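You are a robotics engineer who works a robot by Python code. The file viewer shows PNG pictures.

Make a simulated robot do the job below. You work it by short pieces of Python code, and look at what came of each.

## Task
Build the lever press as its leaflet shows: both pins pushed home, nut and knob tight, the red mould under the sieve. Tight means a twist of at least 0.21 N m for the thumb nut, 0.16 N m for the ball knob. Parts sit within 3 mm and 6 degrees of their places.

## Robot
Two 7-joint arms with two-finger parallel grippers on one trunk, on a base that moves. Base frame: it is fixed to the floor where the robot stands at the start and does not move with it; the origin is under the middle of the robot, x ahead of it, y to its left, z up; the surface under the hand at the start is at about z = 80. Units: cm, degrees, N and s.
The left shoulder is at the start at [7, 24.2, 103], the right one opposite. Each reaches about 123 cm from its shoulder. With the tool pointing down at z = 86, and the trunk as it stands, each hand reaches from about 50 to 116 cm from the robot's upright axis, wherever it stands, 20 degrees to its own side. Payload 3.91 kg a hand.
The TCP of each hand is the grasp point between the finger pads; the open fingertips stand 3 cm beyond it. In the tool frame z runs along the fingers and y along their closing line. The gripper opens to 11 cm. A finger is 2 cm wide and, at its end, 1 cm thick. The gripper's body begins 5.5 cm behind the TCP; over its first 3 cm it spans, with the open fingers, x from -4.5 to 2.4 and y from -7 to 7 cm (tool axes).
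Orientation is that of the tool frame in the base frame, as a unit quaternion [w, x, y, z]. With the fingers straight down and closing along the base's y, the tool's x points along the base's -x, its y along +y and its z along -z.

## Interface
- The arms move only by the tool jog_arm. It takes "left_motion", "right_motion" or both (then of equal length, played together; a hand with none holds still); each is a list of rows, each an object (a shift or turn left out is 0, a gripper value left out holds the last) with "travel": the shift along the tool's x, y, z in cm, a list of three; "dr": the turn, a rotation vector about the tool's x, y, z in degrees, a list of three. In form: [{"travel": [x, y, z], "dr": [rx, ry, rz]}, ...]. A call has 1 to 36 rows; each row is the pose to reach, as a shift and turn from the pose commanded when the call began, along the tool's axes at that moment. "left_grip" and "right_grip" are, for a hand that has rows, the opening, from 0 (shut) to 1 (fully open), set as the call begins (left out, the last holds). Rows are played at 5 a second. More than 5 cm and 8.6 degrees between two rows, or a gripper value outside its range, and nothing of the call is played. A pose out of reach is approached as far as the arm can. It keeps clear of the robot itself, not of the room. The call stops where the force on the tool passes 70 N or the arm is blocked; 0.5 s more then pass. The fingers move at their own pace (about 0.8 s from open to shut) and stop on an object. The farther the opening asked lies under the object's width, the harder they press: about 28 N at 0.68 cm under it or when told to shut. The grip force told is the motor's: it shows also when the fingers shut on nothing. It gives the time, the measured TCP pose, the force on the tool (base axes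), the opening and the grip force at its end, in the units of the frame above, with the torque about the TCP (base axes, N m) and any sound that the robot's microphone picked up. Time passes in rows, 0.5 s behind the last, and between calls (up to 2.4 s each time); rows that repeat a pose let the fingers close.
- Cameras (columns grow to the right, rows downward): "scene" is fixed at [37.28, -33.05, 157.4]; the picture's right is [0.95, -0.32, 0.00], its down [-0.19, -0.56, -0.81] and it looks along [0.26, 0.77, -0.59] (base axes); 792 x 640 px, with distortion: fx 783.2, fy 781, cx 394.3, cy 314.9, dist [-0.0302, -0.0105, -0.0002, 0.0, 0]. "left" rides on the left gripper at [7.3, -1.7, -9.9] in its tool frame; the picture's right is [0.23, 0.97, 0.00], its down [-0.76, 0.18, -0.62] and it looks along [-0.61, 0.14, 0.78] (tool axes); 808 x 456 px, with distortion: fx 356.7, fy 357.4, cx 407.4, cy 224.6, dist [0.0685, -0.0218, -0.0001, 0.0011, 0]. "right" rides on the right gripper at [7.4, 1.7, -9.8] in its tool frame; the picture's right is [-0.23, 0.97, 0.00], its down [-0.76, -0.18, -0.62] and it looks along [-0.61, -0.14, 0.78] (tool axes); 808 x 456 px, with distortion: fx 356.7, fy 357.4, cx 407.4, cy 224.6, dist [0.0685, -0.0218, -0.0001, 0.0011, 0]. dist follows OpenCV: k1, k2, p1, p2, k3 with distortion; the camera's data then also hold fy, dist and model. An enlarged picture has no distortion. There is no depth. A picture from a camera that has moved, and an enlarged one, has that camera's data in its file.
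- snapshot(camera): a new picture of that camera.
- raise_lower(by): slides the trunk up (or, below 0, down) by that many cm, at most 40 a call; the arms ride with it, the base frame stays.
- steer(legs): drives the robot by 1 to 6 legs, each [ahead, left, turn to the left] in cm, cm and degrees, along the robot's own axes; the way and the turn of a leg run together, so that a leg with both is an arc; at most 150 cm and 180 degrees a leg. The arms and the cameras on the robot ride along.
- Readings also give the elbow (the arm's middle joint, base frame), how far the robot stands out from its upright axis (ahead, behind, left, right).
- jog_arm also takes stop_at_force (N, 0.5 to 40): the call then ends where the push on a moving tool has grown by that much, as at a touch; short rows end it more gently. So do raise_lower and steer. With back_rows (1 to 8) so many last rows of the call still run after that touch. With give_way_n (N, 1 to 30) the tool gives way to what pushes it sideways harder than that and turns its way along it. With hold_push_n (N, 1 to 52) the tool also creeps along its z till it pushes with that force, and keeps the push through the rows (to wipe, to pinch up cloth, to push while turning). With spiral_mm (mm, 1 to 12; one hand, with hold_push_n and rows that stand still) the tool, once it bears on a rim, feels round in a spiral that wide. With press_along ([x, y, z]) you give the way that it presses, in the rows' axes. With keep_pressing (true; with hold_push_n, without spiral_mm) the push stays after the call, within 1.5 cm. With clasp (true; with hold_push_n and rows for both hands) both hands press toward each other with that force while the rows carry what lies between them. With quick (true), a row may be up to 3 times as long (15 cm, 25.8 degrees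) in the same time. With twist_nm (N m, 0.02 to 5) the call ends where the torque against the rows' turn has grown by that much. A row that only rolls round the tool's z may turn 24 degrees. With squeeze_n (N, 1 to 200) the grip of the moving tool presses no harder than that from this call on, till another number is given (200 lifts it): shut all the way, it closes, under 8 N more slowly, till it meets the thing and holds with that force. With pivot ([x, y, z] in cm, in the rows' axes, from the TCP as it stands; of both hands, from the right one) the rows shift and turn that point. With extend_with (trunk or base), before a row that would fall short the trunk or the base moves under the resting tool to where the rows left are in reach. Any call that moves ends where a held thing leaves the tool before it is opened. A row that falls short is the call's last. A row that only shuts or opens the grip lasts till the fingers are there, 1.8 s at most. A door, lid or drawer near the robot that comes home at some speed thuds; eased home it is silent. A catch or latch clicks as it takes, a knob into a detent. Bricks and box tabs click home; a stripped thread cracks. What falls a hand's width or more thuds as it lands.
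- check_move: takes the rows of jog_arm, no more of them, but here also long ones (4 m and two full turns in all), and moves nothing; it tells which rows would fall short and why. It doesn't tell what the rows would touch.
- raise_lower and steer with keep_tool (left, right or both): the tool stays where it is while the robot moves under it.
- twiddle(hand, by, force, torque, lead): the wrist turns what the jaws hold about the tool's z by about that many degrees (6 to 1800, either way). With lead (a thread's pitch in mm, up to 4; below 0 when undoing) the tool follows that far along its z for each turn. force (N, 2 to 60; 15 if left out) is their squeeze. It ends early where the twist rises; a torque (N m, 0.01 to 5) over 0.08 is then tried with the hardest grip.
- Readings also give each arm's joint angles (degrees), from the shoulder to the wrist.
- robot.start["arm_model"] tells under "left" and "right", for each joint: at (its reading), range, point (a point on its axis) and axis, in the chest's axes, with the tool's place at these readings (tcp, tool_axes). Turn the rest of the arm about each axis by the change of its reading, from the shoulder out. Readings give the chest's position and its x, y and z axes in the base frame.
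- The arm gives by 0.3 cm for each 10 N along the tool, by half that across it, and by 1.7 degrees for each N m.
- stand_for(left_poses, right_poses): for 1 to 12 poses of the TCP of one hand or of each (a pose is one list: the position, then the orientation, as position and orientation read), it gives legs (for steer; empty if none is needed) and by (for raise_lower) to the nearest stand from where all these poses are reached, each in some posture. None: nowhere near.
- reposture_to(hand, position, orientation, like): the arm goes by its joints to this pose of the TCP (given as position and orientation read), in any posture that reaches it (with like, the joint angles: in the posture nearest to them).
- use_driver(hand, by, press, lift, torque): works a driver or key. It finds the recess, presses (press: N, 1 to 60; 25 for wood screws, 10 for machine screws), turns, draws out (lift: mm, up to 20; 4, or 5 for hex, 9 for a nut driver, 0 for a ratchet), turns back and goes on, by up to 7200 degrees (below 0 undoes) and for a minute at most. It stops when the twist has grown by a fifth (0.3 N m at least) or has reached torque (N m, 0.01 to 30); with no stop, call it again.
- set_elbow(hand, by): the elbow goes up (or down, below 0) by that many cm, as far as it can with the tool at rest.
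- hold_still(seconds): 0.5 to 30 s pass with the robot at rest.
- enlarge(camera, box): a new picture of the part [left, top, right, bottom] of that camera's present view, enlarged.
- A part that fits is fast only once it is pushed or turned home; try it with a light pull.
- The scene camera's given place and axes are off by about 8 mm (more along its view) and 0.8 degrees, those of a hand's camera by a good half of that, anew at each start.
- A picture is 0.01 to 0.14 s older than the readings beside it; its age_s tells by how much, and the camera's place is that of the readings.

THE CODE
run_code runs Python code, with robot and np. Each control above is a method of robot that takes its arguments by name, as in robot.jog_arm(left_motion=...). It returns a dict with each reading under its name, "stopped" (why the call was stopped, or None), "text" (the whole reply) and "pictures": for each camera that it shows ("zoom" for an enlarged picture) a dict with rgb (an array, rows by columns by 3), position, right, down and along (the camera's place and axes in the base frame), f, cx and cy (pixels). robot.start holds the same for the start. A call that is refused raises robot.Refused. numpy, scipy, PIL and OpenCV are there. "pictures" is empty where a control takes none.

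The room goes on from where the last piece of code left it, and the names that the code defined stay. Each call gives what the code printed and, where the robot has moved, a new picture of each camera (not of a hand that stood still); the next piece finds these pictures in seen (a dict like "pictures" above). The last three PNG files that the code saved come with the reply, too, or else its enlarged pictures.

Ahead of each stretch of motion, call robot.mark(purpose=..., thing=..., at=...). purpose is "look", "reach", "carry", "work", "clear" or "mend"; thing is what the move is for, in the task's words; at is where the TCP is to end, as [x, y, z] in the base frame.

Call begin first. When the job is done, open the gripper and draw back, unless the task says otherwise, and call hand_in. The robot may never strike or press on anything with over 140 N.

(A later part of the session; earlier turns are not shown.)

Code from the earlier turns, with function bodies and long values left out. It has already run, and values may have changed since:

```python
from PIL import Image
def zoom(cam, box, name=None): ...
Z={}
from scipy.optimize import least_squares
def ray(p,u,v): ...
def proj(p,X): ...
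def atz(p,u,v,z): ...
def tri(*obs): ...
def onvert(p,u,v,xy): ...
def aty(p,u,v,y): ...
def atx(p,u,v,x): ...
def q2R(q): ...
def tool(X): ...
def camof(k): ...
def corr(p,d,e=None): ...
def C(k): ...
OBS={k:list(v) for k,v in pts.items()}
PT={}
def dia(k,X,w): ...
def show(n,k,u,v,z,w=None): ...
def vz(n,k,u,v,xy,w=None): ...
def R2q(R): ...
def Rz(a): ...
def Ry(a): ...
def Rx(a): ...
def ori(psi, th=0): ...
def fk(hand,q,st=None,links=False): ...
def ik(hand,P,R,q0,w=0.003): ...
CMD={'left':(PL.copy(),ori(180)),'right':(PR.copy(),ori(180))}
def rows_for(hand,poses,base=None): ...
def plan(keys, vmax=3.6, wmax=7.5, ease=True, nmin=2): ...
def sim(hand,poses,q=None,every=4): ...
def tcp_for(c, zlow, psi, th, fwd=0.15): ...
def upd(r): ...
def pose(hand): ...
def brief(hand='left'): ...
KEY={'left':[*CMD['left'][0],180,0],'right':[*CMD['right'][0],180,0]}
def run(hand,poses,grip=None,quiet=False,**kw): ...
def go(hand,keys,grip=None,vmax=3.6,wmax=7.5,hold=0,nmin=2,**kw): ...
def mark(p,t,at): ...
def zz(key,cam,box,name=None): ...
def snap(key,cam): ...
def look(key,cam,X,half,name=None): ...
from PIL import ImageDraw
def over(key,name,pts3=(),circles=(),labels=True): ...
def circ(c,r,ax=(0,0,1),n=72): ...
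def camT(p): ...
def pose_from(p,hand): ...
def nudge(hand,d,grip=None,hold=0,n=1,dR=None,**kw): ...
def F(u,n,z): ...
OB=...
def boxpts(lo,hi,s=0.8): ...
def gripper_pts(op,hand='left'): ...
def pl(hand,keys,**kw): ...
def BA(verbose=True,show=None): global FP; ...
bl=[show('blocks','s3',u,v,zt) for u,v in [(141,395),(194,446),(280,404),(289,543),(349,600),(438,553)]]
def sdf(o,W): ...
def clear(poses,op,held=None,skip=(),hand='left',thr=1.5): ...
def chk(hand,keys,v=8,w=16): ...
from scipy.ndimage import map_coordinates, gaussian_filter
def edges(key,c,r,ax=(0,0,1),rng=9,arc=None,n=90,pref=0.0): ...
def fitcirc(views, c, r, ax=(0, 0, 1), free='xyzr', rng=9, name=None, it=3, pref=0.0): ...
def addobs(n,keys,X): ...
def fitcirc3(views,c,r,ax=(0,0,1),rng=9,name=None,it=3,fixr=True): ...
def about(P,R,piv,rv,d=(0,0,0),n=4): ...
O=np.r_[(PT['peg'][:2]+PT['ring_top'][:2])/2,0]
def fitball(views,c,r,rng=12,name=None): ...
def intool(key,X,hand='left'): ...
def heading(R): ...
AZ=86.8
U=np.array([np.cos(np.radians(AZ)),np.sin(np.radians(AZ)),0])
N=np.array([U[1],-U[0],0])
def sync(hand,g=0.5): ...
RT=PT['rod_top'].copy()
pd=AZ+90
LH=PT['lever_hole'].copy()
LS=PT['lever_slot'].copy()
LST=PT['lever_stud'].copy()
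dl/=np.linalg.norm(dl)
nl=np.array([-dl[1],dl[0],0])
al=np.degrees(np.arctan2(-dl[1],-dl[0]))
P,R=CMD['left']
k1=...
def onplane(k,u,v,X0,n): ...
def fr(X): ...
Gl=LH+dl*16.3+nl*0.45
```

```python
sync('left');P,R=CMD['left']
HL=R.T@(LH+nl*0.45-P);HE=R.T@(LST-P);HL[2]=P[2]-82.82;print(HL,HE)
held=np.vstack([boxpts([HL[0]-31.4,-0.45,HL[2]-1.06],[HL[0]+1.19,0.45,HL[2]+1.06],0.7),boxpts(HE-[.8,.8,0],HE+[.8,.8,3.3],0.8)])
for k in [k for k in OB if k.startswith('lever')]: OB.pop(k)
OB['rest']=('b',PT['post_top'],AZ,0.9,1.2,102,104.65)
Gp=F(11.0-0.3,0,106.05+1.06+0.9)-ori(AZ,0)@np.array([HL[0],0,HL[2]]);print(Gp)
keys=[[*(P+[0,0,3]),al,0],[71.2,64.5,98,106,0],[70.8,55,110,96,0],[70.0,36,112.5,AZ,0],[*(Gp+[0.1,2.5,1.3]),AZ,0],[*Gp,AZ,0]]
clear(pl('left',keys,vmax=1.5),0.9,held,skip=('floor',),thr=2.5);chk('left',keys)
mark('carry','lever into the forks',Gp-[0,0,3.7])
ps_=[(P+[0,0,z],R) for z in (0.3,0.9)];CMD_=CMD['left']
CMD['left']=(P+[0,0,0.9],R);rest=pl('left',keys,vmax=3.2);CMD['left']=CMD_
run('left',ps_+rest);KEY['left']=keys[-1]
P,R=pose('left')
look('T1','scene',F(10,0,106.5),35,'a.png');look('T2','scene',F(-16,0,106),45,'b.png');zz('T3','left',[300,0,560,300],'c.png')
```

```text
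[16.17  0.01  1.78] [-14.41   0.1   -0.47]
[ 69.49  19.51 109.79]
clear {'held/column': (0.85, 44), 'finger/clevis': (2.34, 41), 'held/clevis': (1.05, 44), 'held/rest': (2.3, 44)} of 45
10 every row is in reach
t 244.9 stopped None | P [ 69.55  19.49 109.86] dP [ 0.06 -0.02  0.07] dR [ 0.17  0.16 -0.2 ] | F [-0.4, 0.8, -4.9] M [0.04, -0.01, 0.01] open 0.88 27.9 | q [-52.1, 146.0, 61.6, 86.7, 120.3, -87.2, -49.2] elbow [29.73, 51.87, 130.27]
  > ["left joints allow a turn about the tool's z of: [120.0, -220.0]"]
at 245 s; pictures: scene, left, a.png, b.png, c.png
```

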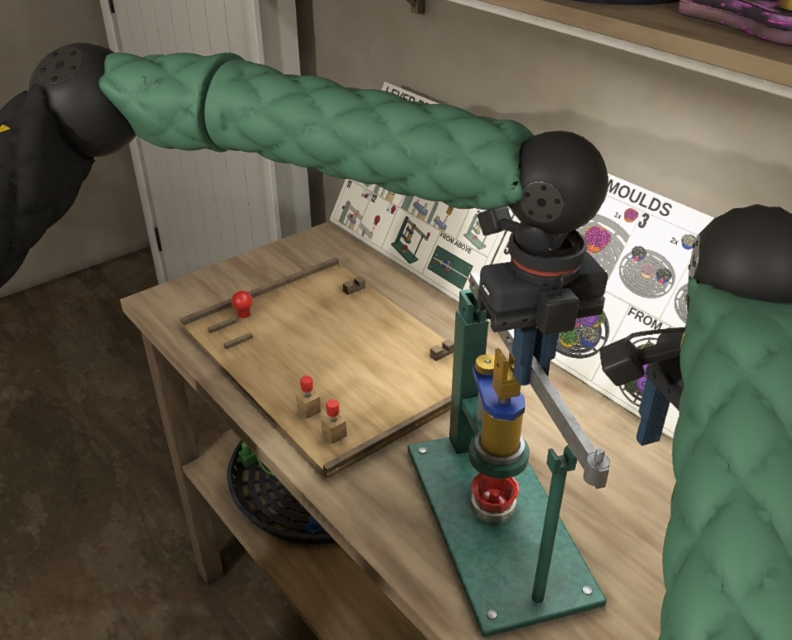

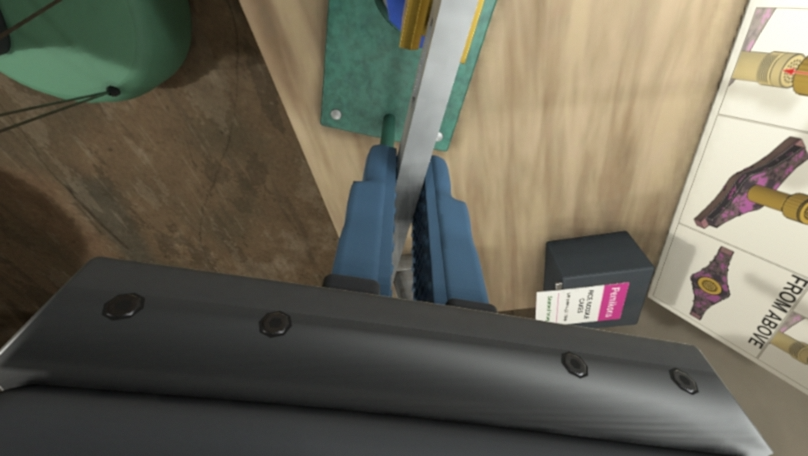

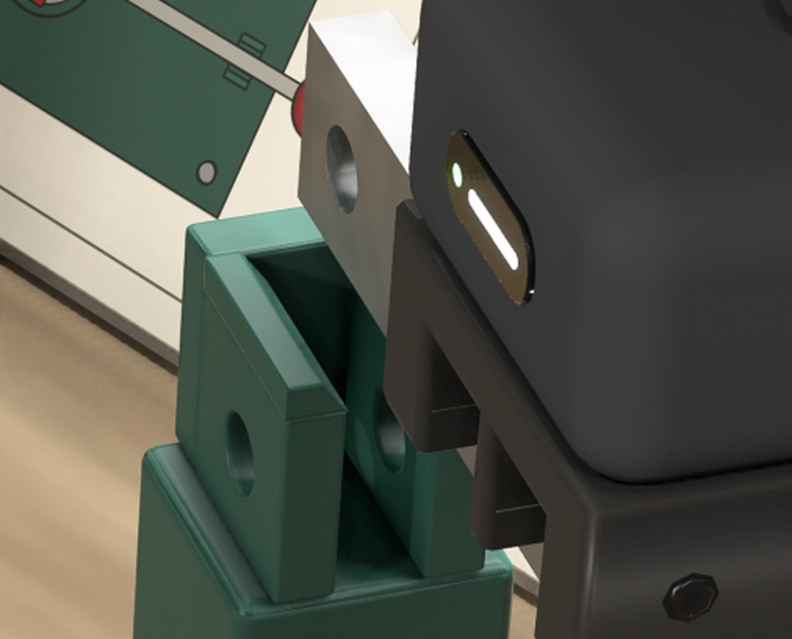

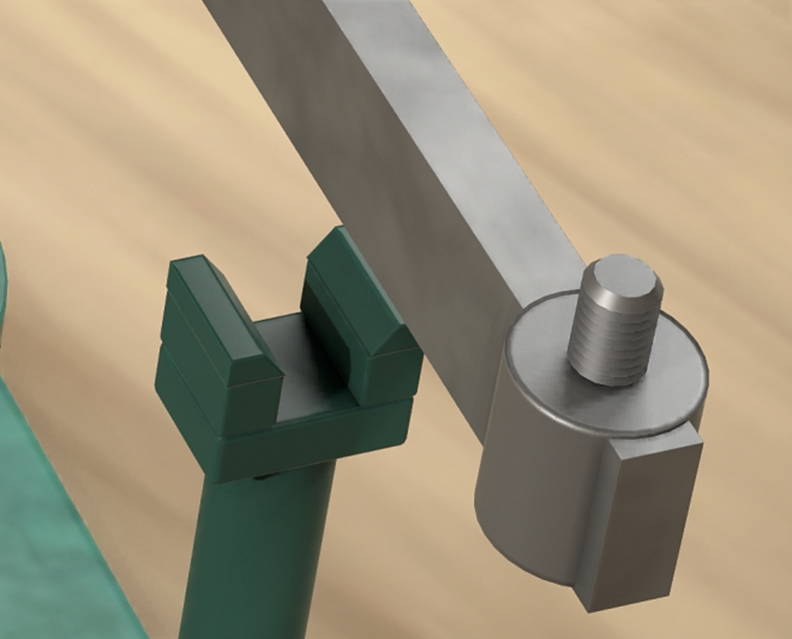

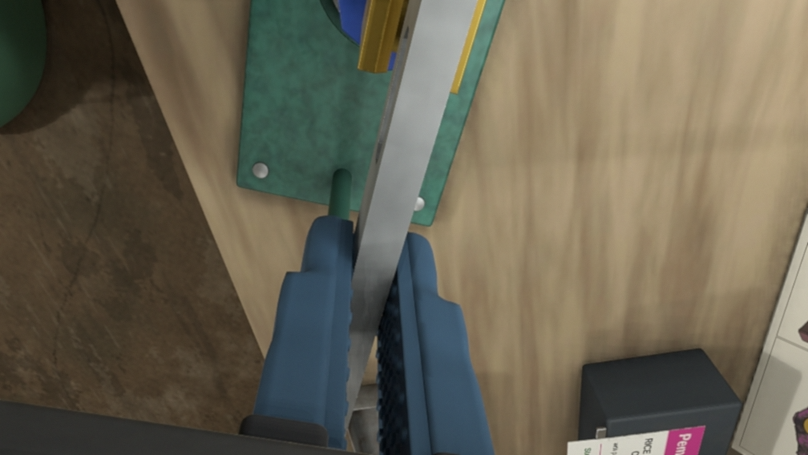

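```python
def fitlever(obs,edgeobs,Pt,Rt):
    X0=Pt+Rt@HL
    def M(x):
        Q=Rz(AZ+x[3])@Ry(x[4])@Rx(x[5]);c=F(*x[:3]);return lambda a,b,h:c+Q@np.array([-a,-b,h])
    x0=np.r_[fr(X0),0,0,0,31.7,2.2]
    def res(x,det=False):
        m=M(x);r=[]
        for k,u,v,a,b,h in obs:
            r+=list((proj(C(k),m(x[6] if a=='L' else a,b,x[7] if h=='S' else h))[0]-[u,v])/2)
        for k,u,v,b,h in edgeobs:
            p=proj(C(k),np.array([m(10,b,h),m(16,b,h)]));t=p[1]-p[0];t/=np.linalg.norm(t);r.append((t[0]*(v-p[0,1])-t[1]*(u-p[0,0]))/3)
        mid=fr(m(HL[0],0,0));t=fr(Pt+Rt@[0,0,HL[2]])
        r+=list((mid-t)/[.12,.1,.08]);r+=[x[4]/0.4,x[5]/0.5,(x[6]-31.7)/.3,(x[7]-2.2)/.08]
        return np.array(r)
    s=least_squares(res,x0);x=s.x;m=M(x)
    print('prior',x0[:3],'fit',x,'res',s.fun.round(1));print('hole',fr(m(0,0,0)),'clevis',fr(m(11,0,0)),'rest',fr(m(25,0,0)),'stud',fr(m(30.59,0,x[7])));return x,m
P,R=pose('left')
x,m=fitlever([('T1',309,23,-1.19,-.45,1.06),('T1',388,11,-1.19,.45,1.06),('T1',299,198,-1.19,-.45,-1.06),('T1',342,169,0,-.45,0),('T2',622,277,30.59,0,'S'),('T2',621,459,'L',-.45,1.06),('T2',703,443,'L',.45,1.06),('T2',590,612,'L',-.45,-1.06)],
 [('T3',478,0,.45,1.06),('T3',407,235,.45,1.06),('T3',421,0,-.45,1.06),('T3',358,255,-.45,1.06)],P,R)
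for u,v in [(359,68),(461,92)]: print('clevis top in hand view',fr(atz(C('T3'),u,v,105.9)))
for n,u,v in [('rest top l',304,277),('rest top r',661,205),('rest top lb',197,101),('rest top rb',548,29)]: print(n,fr(atz(C('S4'),u,v,104.55)),fr(atz(C('S4'),u,v,104.4)))
for n,u,v in [('a',26,122),('b',213,160),('c',293,389),('d',126,358)]: print(n,fr(atz(C('R3'),u,v,104.5)))
print(fr(tri((C('R3'),26,122),(C('S4'),304,277))[0]),fr(tri((C('R3'),213,160),(C('S4'),197,101))[0]),fr(tri((C('R3'),293,389),(C('S4'),548,29))[0]),fr(tri((C('R3'),126,358),(C('S4'),661,205))[0]))
```

```text
prior [ 10.69   0.12 108.12] fit [ 10.7    0.06 108.02  -0.31   0.21  -0.06  31.83   2.25] res [-0.3  0.8  0.9  0.7 -0.3 -1.8 -0.2  0.3 -0.2  0.2 -0.1  0.9  0.6 -0.1 -0.1 -1.1 -0.1 -0.3  0.2 -0.1  0.1 -0.8 -0.   0.5 -0.1  0.4  0.6]
hole [ 10.7    0.06 108.02] clevis [ -0.3    0.   108.06] rest [-14.3   -0.07 108.11] stud [-19.88  -0.11 110.38]
clevis top in hand view [ -1.26  -1.13 105.9 ]
clevis top in hand view [ -1.24   1.32 105.9 ]
rest top l [-14.87  -1.24 104.55] [-14.74  -1.17 104.4 ]
rest top r [-14.9    1.14 104.55] [-14.77   1.22 104.4 ]
rest top lb [-13.31  -1.25 104.55] [-13.17  -1.17 104.4 ]
rest top rb [-13.32   1.14 104.55] [-13.18   1.22 104.4 ]
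a [-14.69  -1.25 104.5 ]
b [-13.09  -1.27 104.5 ]
c [-13.1    1.09 104.5 ]
d [-14.7   1.1 104.5]
[-14.77  -1.2  104.42] [-13.18  -1.2  104.4 ] [-13.2    1.19 104.4 ] [-14.79   1.19 104.41]
at 245 s; pictures: none, as the robot has not moved
```

```python
P,R=CMD['left'];R1=Rz(0.27)@R
zs=[-0.35,-0.7,-1.0,-1.3,-1.6,-2.0,-2.4,-2.8,-3.1,-3.35,-3.55,-3.75,-3.95]
run('left',[(P+N*0.03+[0,0,z],R1) for z in zs],stop_at_force=6)
look('T4','scene',F(10,0,105),35,'a.png');look('T5','scene',F(-16,0,104),45,'b.png');zz('T6','left',[300,0,560,300],'c.png')
```

```text
t 248.5 stopped stopped in row 13 (left hand): the force on the tool changed by as much as was asked; the commanded pose now lies on the row's line, as far along as the tool got | P [ 69.46  19.45 106.14] dP [-0.06 -0.06  0.3 ] dR [ 0.    0.   -0.15] | F [-0.3, -0.5, -2.9] M [-0.25, 0.02, 0.01] open 0.88 27.9 | q [-53.5, 145.5, 60.3, 88.6, 119.1, -84.3, -48.1] elbow [30.43, 52.14, 129.01]
  > ["left joints allow a turn about the tool's z of: [120.0, -220.0]", "stopped in row 13 (left hand): the force on the tool changed by as much as was asked; the commanded pose now lies on the row's line, as far along as the tool got"]
at 248 s; pictures: scene, left, a.png, b.png, c.png
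```

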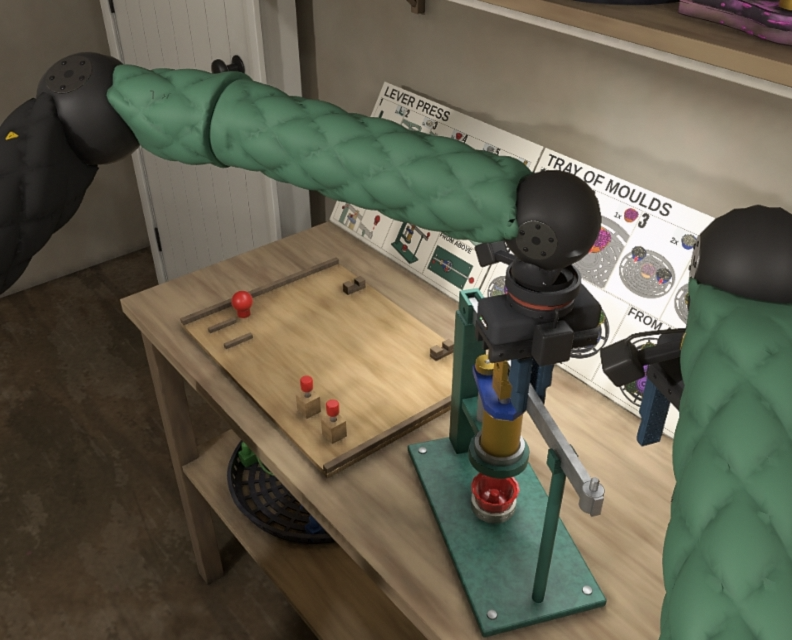

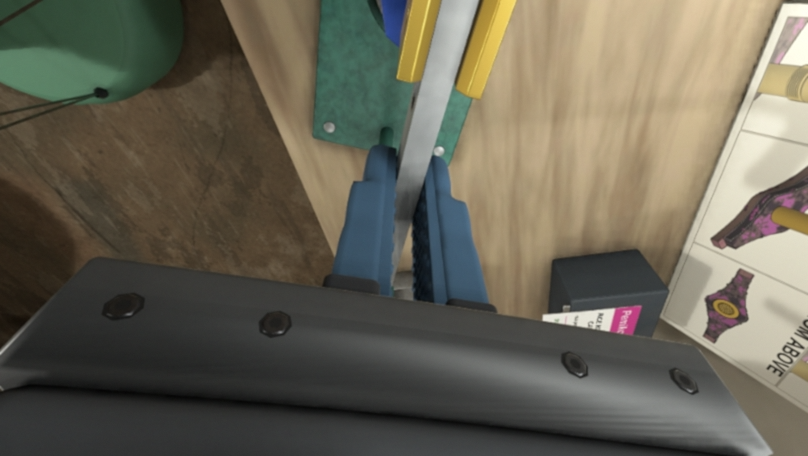

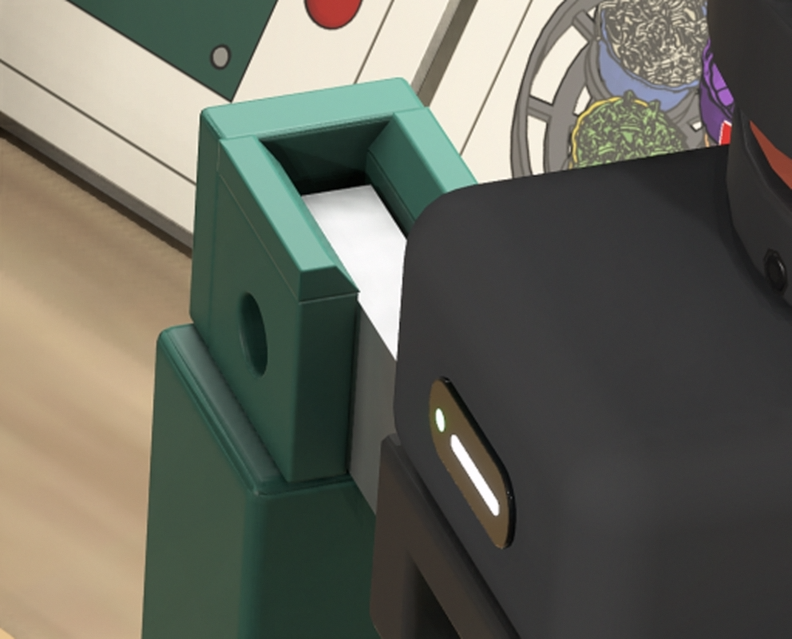

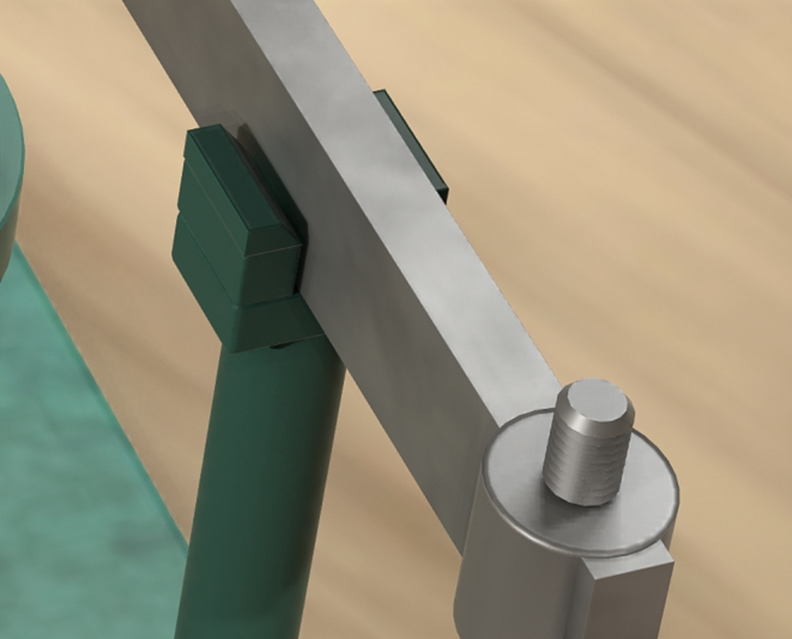

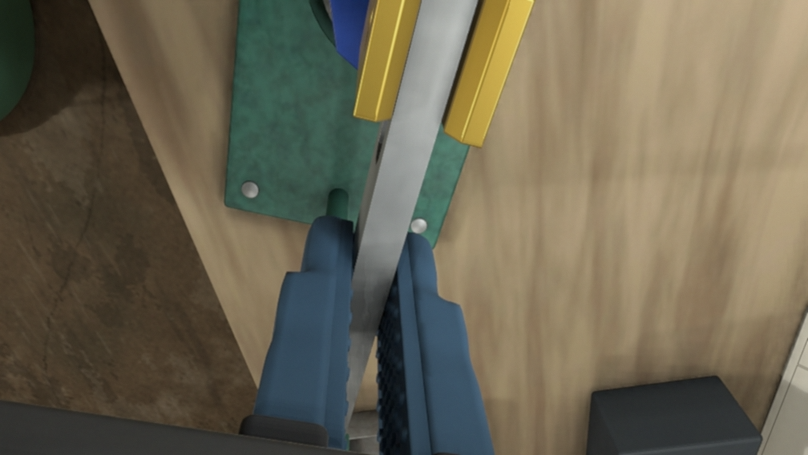

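```python
P,R=CMD['left']
run('left',[(P+U*a+[0,0,-0.03],R) for a in (0.12,0.24,0.36,0.46,0.56,0.66)],stop_at_force=5)
look('T7','scene',F(10,0,105),35,'a.png');look('T8','scene',F(-16,0,104),45,'b.png')
for k,a,b in (('T4',(302,196),(372,185)),): print(fr(onplane(k,*a,O-0.45*N,N)),fr(atz(C(k),*b,105.39)))
```

```text
t 250.1 stopped stopped in row 6 (left hand): the force on the tool changed by as much as was asked; the commanded pose now lies on the row's line, as far along as the tool got | P [ 69.53  19.87 106.12] dP [ 0.03 -0.24  0.01] dR [-0.08 -0.08 -0.15] | F [0.6, -2.7, -3.6] M [-0.14, -0.01, -0.09] open 0.88 28.0 | q [-53.4, 145.2, 60.3, 88.7, 119.1, -84.3, -48.4] elbow [30.26, 52.53, 128.95]
  > ["left joints allow a turn about the tool's z of: [120.0, -220.0]", "stopped in row 6 (left hand): the force on the tool changed by as much as was asked; the commanded pose now lies on the row's line, as far along as the tool got"]
[ 11.77  -0.45 105.52] [ 11.94   0.42 105.39]
at 250 s; pictures: scene, left, a.png, b.png
```

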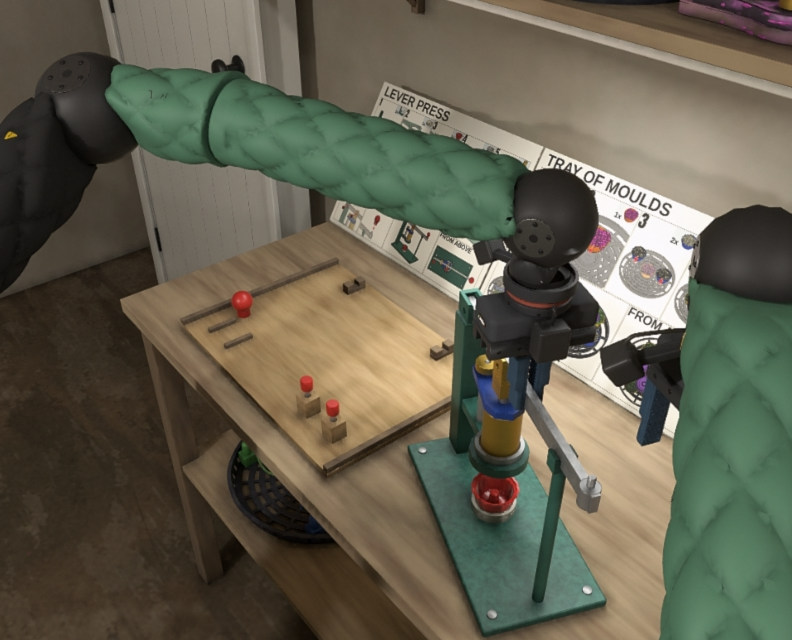

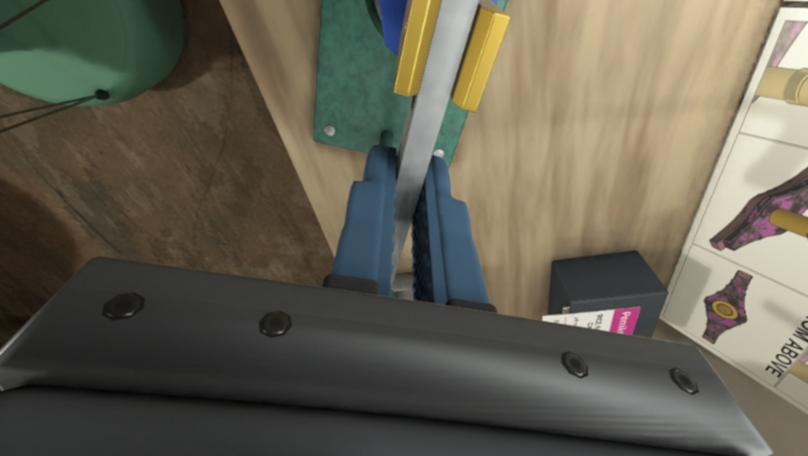

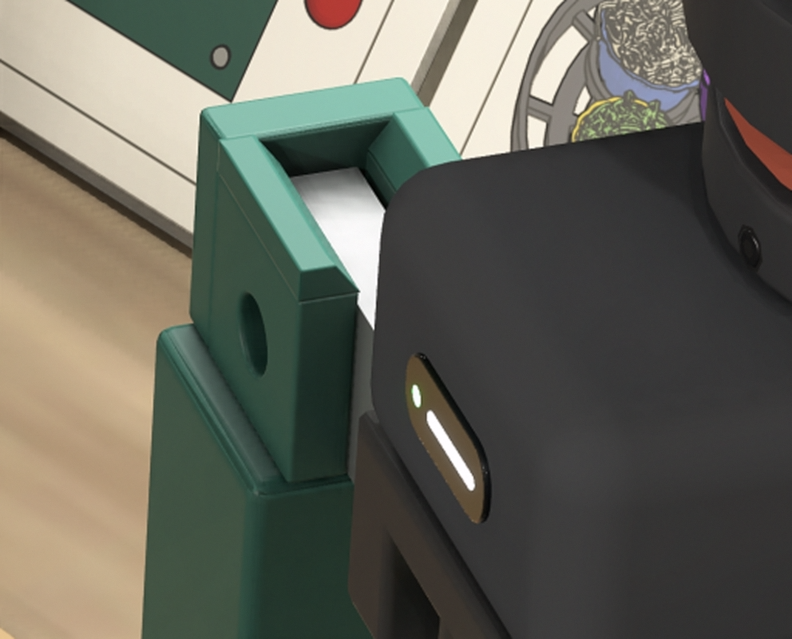

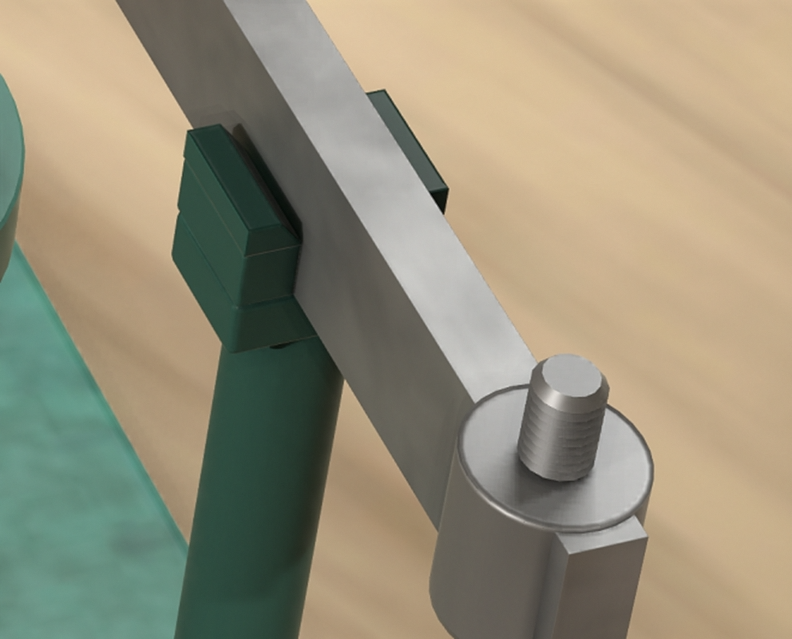

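```python
OB['leverp']=('b',F(-4.3,0,0),AZ,16.5,0.45,103.27,105.4);OB['boss']=('c',F(-19.55,0,0),0.95,103.2,106.7)
P2=vz('pin2 top','s3',350,354,(bl[3]+bl[5])/2,80);P1=PT['pin1'].copy();print(P1)
P2=atz(C('s3'),350,354,P1[2]);print(P2)
sync('left');P,R=CMD['left'];pk=45
Gq=np.r_[P2[:2],88.38]
CH=F(11.0,-1.2,104.34)
k1=[[*(P+[0,0,4.5]),AZ,0],[65,21,112,82,0],[57.5,34,104,62,0],[*(Gq+[0.3,-0.8,7]),pk+2,0],[*(Gq+[0,0,4]),pk,0]]
pin_ax=AZ-90
Gi=CH-N*(1.47+5.9+1.0)
k2=[[*Gq,pk,0],[*(Gq+[0,0,5]),pk,0],[55.5,41,100,25,40],[*(Gi-N*2.5),pin_ax,85],[*Gi,pin_ax,90],[*(Gi+N*5.3),pin_ax,90]]
clear(pl('left',k1+k2,vmax=1.5),3.0,skip=('floor',),thr=2);chk('left',k1+k2)
sim('left',pl('left',k1+k2),every=5);
```

```text
pin2 top [54.03 44.09 86.98] err 0.05 dia 1.80
[51.83 50.29 86.9 ]
[54.04 44.18 86.9 ]
clear {'finger/leverp': (0.82, 54), 'finger/pin2': (0.53, 30), 'finger/blk2': (1.47, 31), 'finger/column': (-0.35, 54)} of 55
15 every row is in reach
0 [ 70.  20. 108.] [-53. 146.  61.  86. 120. -86. -50.] elbow [ 31.  52. 129.] err 0.0
5 [ 60.  28. 108.] [-49. 132.  61. 101. 116. -88. -64.] elbow [ 23.  62. 127.] err 0.0
10 [55. 42. 98.] [-51. 116.  57. 109. 106. -87. -90.] elbow [ 14.  71. 118.] err 0.0
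15 [54. 44. 95.] [-51. 113.  56. 111. 101. -86. -97.] elbow [ 13.  72. 117.] err 0.0
20 [ 55.  41. 100.] [-47. 113.  55. 124.  70. -80. -97.] elbow [ 11.  73. 117.] err 0.0
25 [ 57.  38. 103.] [ -49.  106.   55.  132.   38.  -61. -100.] elbow [  7.  75. 113.] err 0.0
30 [ 65.  36. 104.] [-61. 110.  59. 125.  -2. -49. -78.] elbow [ 12.  74. 112.] err 0.0
31 [ 66.  36. 104.] [-62. 111.  59. 123.  -2. -48. -78.] elbow [ 13.  73. 112.] err 0.0
at 250 s; pictures: scene
```

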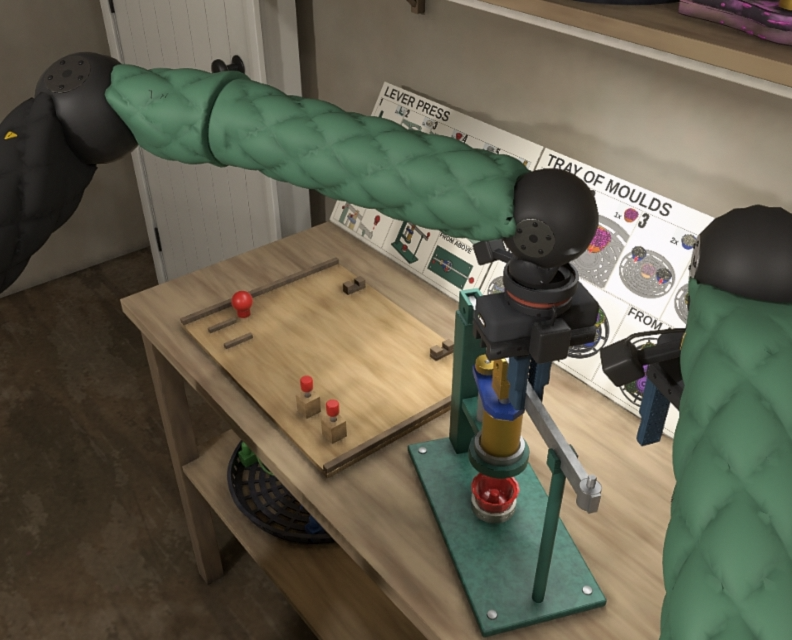

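```python
OB['column']=('b',F(11.3,0,0),AZ,1.65,1.55,81,103.2);OB['fork']=('b',F(11.35,0,0),AZ,1.62,1.2,103,106.05)
Gq=np.r_[P2[:2],88.65]
k1=[[*(P+[0,0,4.5]),AZ,0],[65,21,112,82,0],[57.5,34,104,62,0],[*(Gq+[0.3,-0.8,7]),pk+2,0],[*(Gq+[0,0,3.5]),pk,0]]
mark('clear','lever',P+[0,0,4.5])
run('left',[(P,R)]*2,grip=0.27,quiet=True)
mark('reach','first pin',Gq)
go('left',k1,vmax=3.4)
look('U1','left',P2-[0,0,1],90);look('U2','scene',F(5.5,0,104.5),50,'b.png');look('U3','scene',F(-16,0,104),45,'c.png')
X,r_=fitcirc({'U1':[(190,350)]},P2-[0,0,0.08],0.9,free='xyr',rng=16);over('U1','a.png',[P2,X],[(X,r_)])
```

```text
> ["left joints allow a turn about the tool's z of: [120.0, -220.0]"]
t 254.2 stopped None | P [53.82 44.24 92.12] dP [-0.22  0.06 -0.03] dR [ 0.    0.   -0.08] | F [-0.1, 0.3, 0.3] M [-0.01, 0.01, 0.01] open 2.99 0.0 | q [-48.6, 114.1, 49.3, 112.0, 103.4, -82.1, -95.5] elbow [12.03, 72.65, 117.4]
  > ["left joints allow a turn about the tool's z of: [70.0, -290.0]"]
circle [54.064, 44.264, 86.821, 0.874] mad 0.003 41
at 254 s; pictures: scene, left, b.png, c.png, a.png
```

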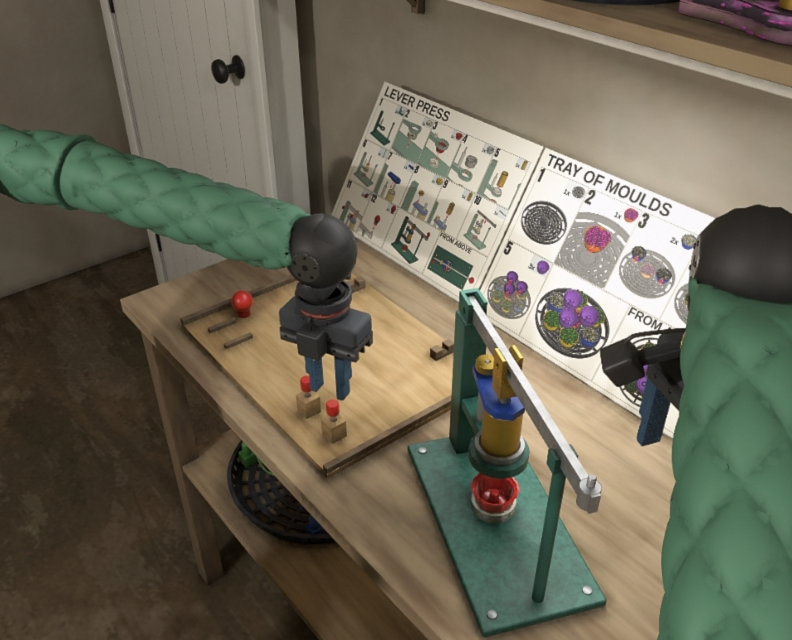

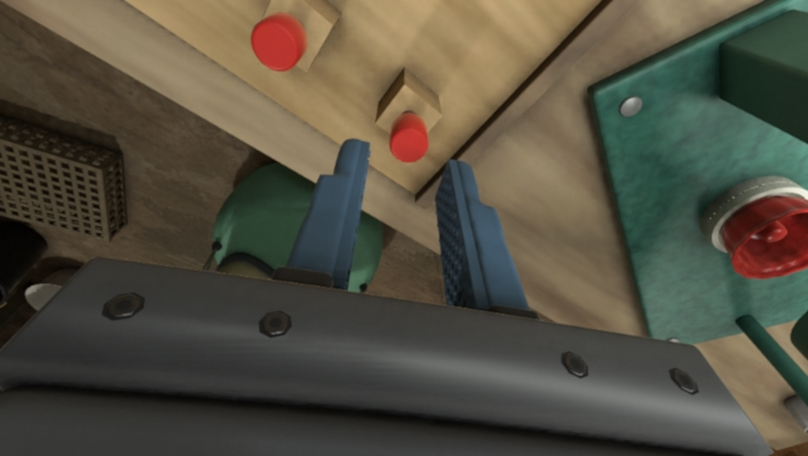

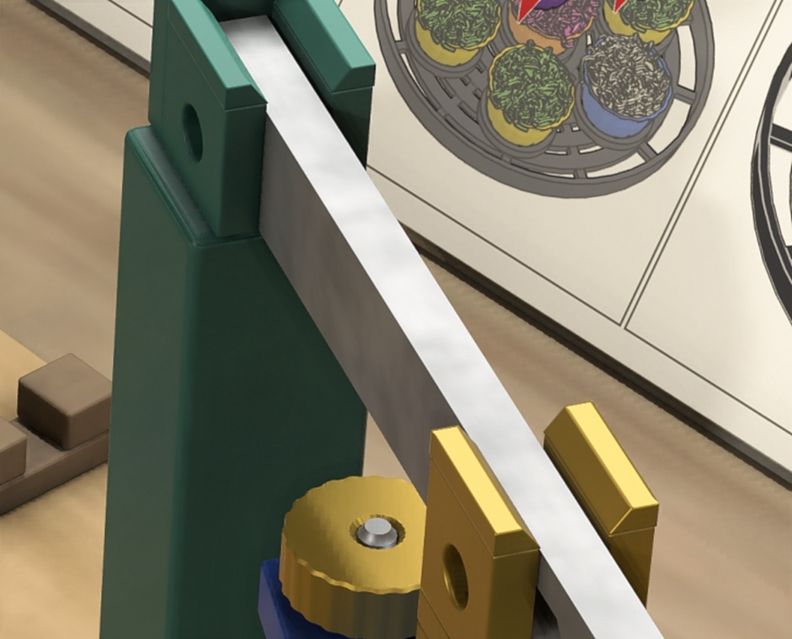

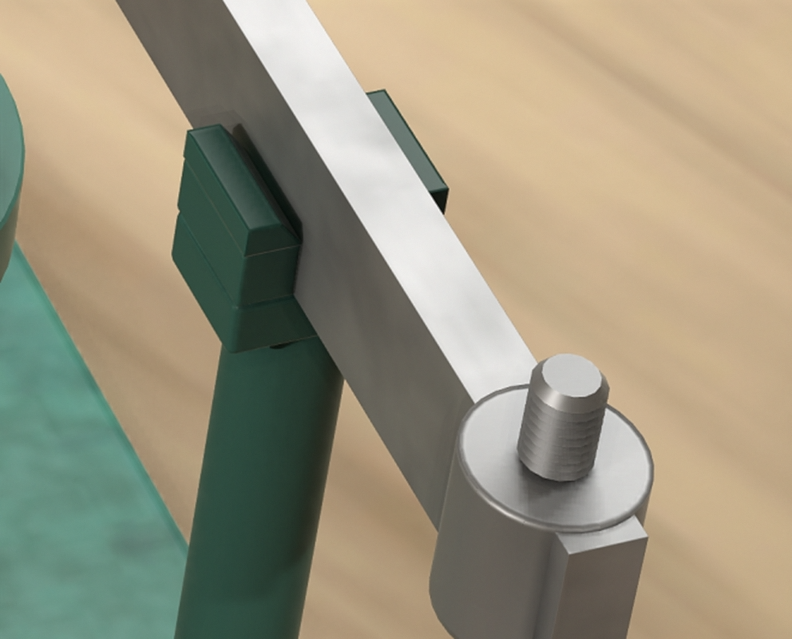

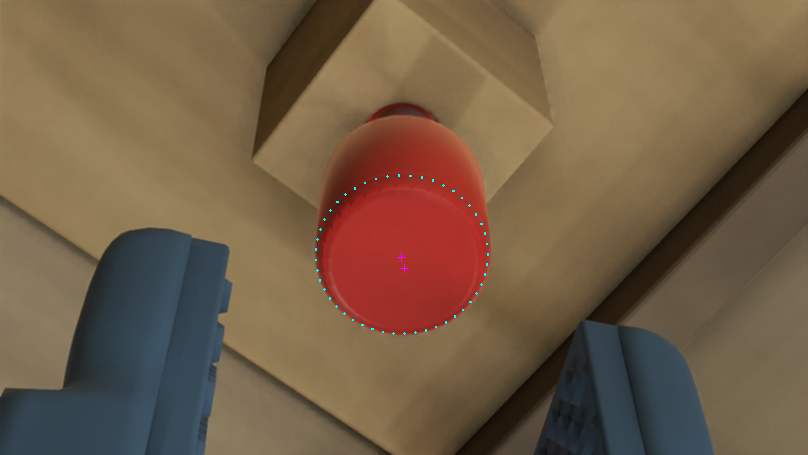

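```python
P2=np.r_[(X[:2]+P2[:2])/2,86.9]
sync('left');Gq=np.r_[P2[:2],88.65]
go('left',[[*Gq,pk,0]],vmax=1.5)
look('U4','left',P2-[0,0,1],90)
X,r_=fitcirc({'U4':[(190,350)]},P2-[0,0,0.08],0.88,free='xy',rng=20);over('U4','a.png',[P2,X],[(X,r_)]);off=intool('U4',X);print(off)
look('U5','scene',P2-[0,0,1],35,'b.png')
```

```text
t 255.5 stopped None | P [54.14 44.19 88.58] dP [ 0.09 -0.03 -0.07] dR [0.   0.   0.03] | F [0.3, 0.1, -0.6] M [0.0, 0.02, -0.02] open 2.99 0.0 | q [-48.0, 115.5, 44.2, 112.1, 102.8, -77.4, -95.6] elbow [12.69, 72.08, 118.2]
  > ["left joints allow a turn about the tool's z of: [70.0, -280.0]"]
circle [54.014, 44.136, 86.82, 0.88] mad 0.007 38
[-0.09 -0.03  1.78]
at 256 s; pictures: scene, left, a.png, b.png
```

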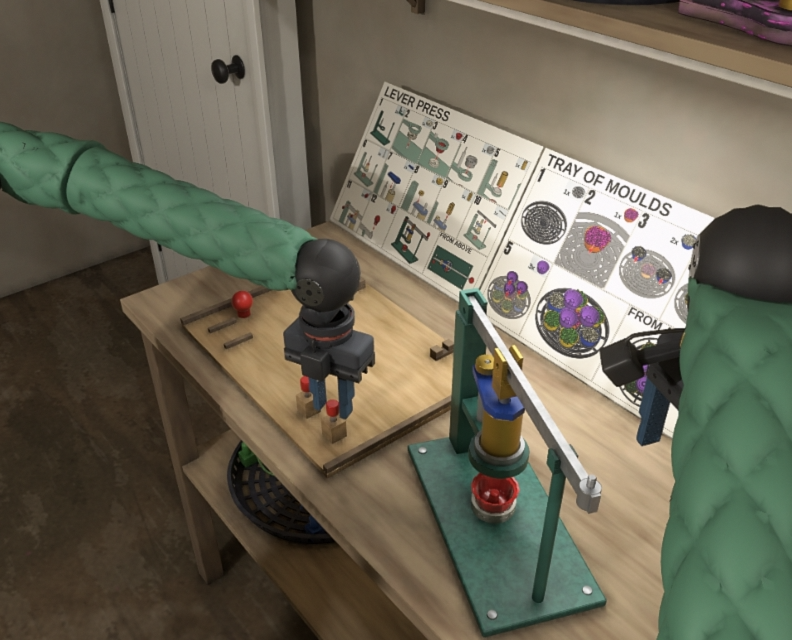

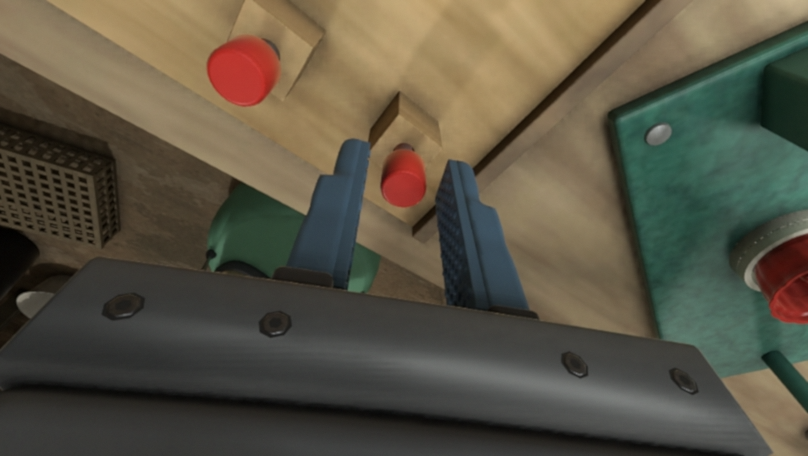

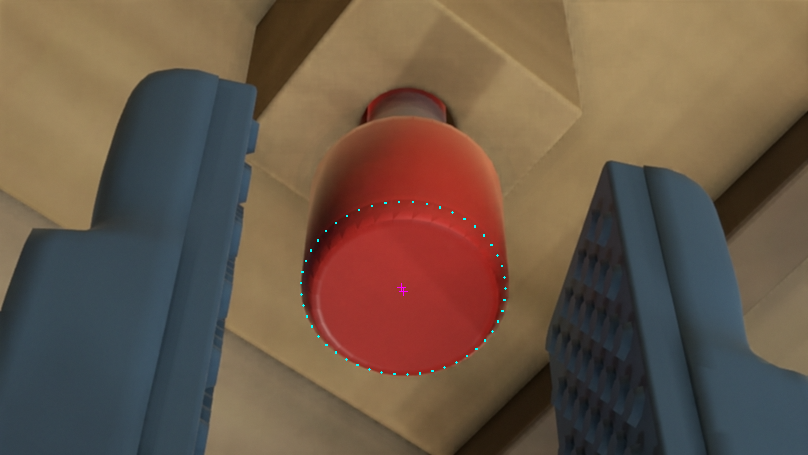

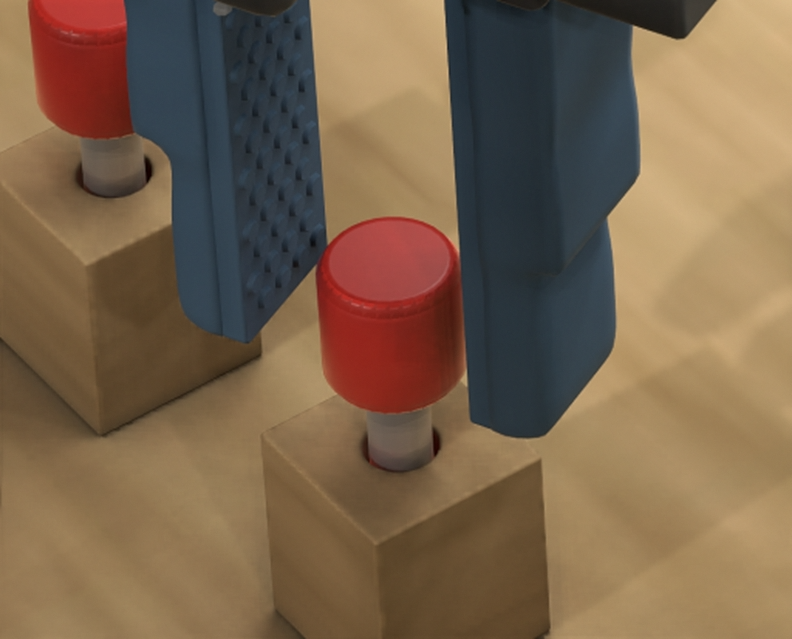

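```python
P,R=CMD['left']
nudge('left',R@np.array([off[0]*0.7,off[1],0]),grip=0.0,hold=2)
zz('U6','left',[320,80,490,230])
sync('left');P,R=CMD['left']
held=np.vstack([circ([0,0,z],0.4,n=8) for z in (3.5,5,6.5,7.6)])
OB.pop('pin2')
Gi=CH-N*(7.6+1.0)
keys=[[*(P+[0,0,4.2]),pk,0],[54.5,43,96.5,40,12],[56,39.5,101.5,18,55],[*(Gi-N*1.8-[0,0,0.2]),pin_ax+2,85],[*Gi,pin_ax,90]]
clear(pl('left',keys,vmax=1.5),1.8,held,skip=('floor','blk2'),thr=2)
mark('carry','first pin into the column',CH-N*3.4)
ps_=[(P+[0,0,z],R) for z in (0.5,1.6,3.0)];CMD_=CMD['left']
CMD['left']=(P+[0,0,3.0],R);rest=pl('left',keys,vmax=3.0);CMD['left']=CMD_
run('left',ps_+rest);KEY['left']=keys[-1]
zz('V1','left',[310,20,500,230],'a.png');look('V2','scene',CH-N*2,40,'b.png');snap('V0','left')
```

```text
t 256.7 stopped None | P [54.06 44.09 88.57] dP [ 0.07 -0.11 -0.08] dR [-0.15  0.06  0.03] | F [0.1, -0.1, -0.3] M [0.0, 0.01, 0.0] open 1.64 28.1 | q [-48.0, 115.5, 44.2, 112.2, 102.8, -77.4, -95.5] elbow [12.69, 72.08, 118.2]
  > ["left joints allow a turn about the tool's z of: [70.0, -280.0]"]
clear {'held/column': (0.98, 18), 'held/fork': (1.0, 18), 'held/leverp': (1.75, 18)} of 19
t 261.0 stopped None | P [ 60.71  36.56 104.33] dP [ 0.08  0.05 -0.01] dR [ 0.16 -0.    0.28] | F [0.8, -0.7, -0.6] M [-0.03, 0.02, 0.05] open 1.62 28.3 | q [-47.9, 109.1, 45.4, 130.4, -2.5, -51.6, -75.7] elbow [8.68, 74.63, 114.41]
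  > ["left joints allow a turn about the tool's z of: [150.0, -250.0]"]
at 261 s; pictures: scene, left, a.png, b.png
```

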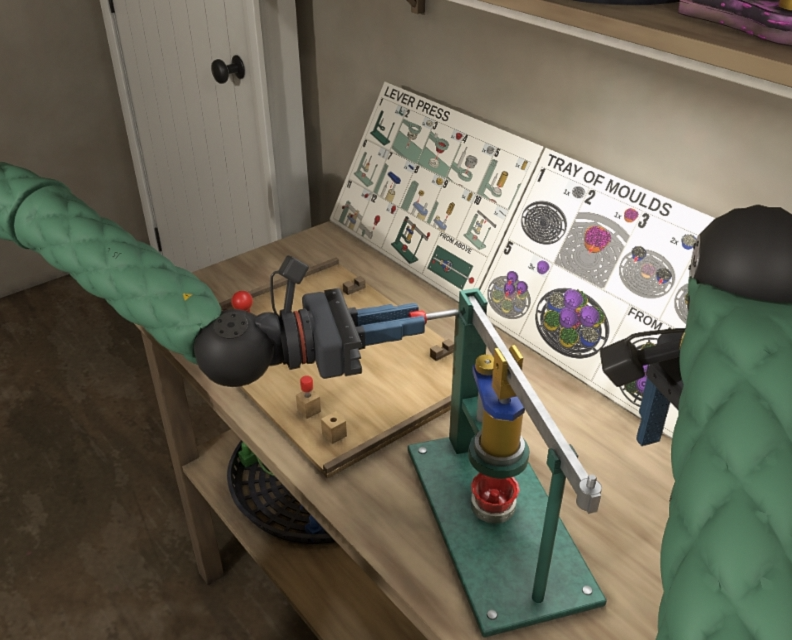

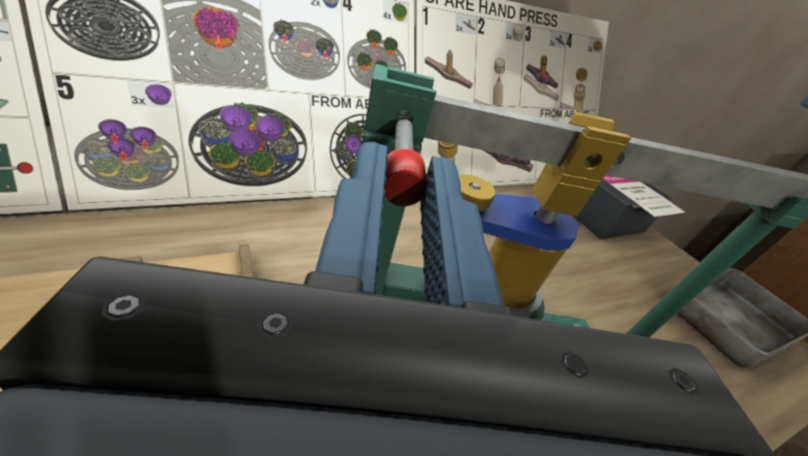

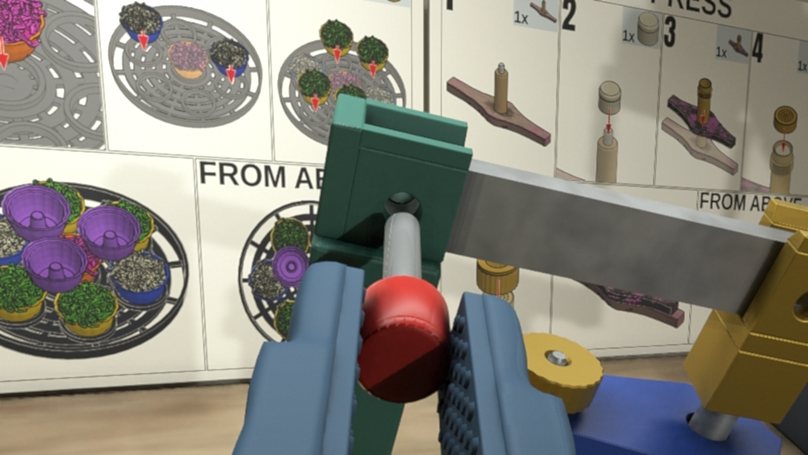

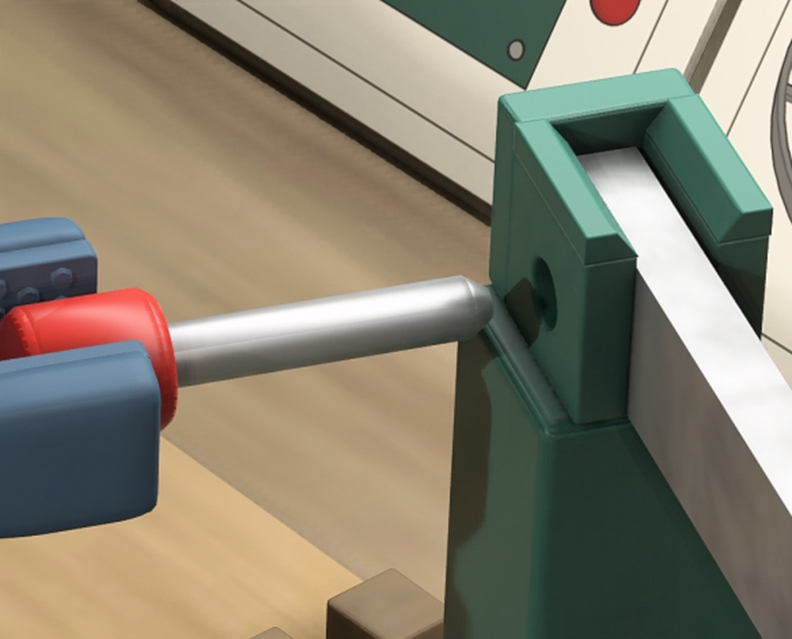

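```python
def fitcyl(views,A,B,r,rng=10,name=None):
    # views: {key:(t0,t1)} fractions of AB that are seen
    A=np.array(A,float);B=np.array(B,float);ax=(B-A)/np.linalg.norm(B-A)
    a=np.cross(ax,[0,0,1] if abs(ax[2])<.9 else [1,0,0]);a/=np.linalg.norm(a);b=np.cross(ax,a);x=np.r_[0,0,0,0,r]
    L=lambda x:(A+x[0]*a+x[1]*b,B+x[2]*a+x[3]*b)
    for it in range(3):
        A1,B1=L(x);RY=[];EP={}
        for key,(t0,t1) in views.items():
            p=C(key);im=gaussian_filter(Z[key]['rgb'].astype(float),(1,1,0));EP[key]=[]
            for t in np.linspace(t0,t1,14):
                c=A1+(B1-A1)*t;sd=np.cross(B1-A1,c-p['position']);sd/=np.linalg.norm(sd)
                for sg in(-1,1):
                    q0=proj(p,c+sg*x[4]*sd)[0];q1=proj(p,c)[0];n_=(q0-q1)/np.linalg.norm(q0-q1);w=rng if it==0 else 4
                    s=np.arange(-w,w+.01,.25);q=q0+s[:,None]*n_
                    v=np.stack([map_coordinates(im[...,k],[q[:,1],q[:,0]],order=1) for k in range(3)],1)
                    g=np.linalg.norm(np.gradient(v,axis=0),axis=1);i=np.argmax(g)
                    if 1<i<len(s)-2: RY.append(ray(p,*q[i]));EP[key].append(q[i])
        def res(x):
            A1,B1=L(x);d=(B1-A1);out=[]
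            for o,dv in RY:
                n_=np.cross(d,dv);n_/=np.linalg.norm(n_);out.append(abs(np.dot(A1-o,n_))-x[4])
            return np.r_[out,(x[4]-r)*1]
        s=least_squares(res,x,loss='cauchy',f_scale=0.015);x=s.x
    A1,B1=L(x);print('cyl',fr(A1),fr(B1),'r %.3f'%x[4],'mad %.3f'%np.median(np.abs(s.fun)),len(s.fun))
    if name:
        ims=[]
        for key in views:
            im=Image.fromarray(Z[key]['rgb']).copy();d=ImageDraw.Draw(im)
            for u,v in EP[key]: d.ellipse([u-1,v-1,u+1,v+1],fill=(0,255,255))
            d.line(proj(C(key),np.array([A1,B1+(B1-A1)*0.3])).ravel().tolist(),fill=(255,0,255));ims.append(im)
        o=Image.new('RGB',(sum(i.width for i in ims),max(i.height for i in ims)));w=0
        for i in ims: o.paste(i,(w,0));w+=i.width
        o.save(name)
    return A1,B1
zz('V3','left',[345,80,465,175],'a.png')
P,R=pose('left')
A,B=fitcyl({'V3':(0.3,0.85),'V2':(0.1,0.85)},P+R@[0,0,3.5],P+R@[0,0,7.6],0.4,name='b.png',rng=12)
Xh,rh=fitcirc({'V3':[(10,170)],'U2':None},CH,0.46,ax=N,free='yz',rng=8,name='c.png');print(fr(Xh))
d=(B-A)/np.linalg.norm(B-A);print('dir',np.degrees([np.dot(d,U),d[2]]),'tip-hole',fr(B)-fr(Xh))
```

```text
cyl [ 11.06  -6.22 104.3 ] [ 11.08  -2.12 104.29] r 0.397 mad 0.002 54
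circle [69.213, 36.09, 104.313, 0.46] mad 0.010 99
[ 11.06  -1.2  104.31]
dir [ 0.27 -0.13] tip-hole [ 0.02 -0.92 -0.03]
at 261 s; pictures: a.png, b.png, c.png
```

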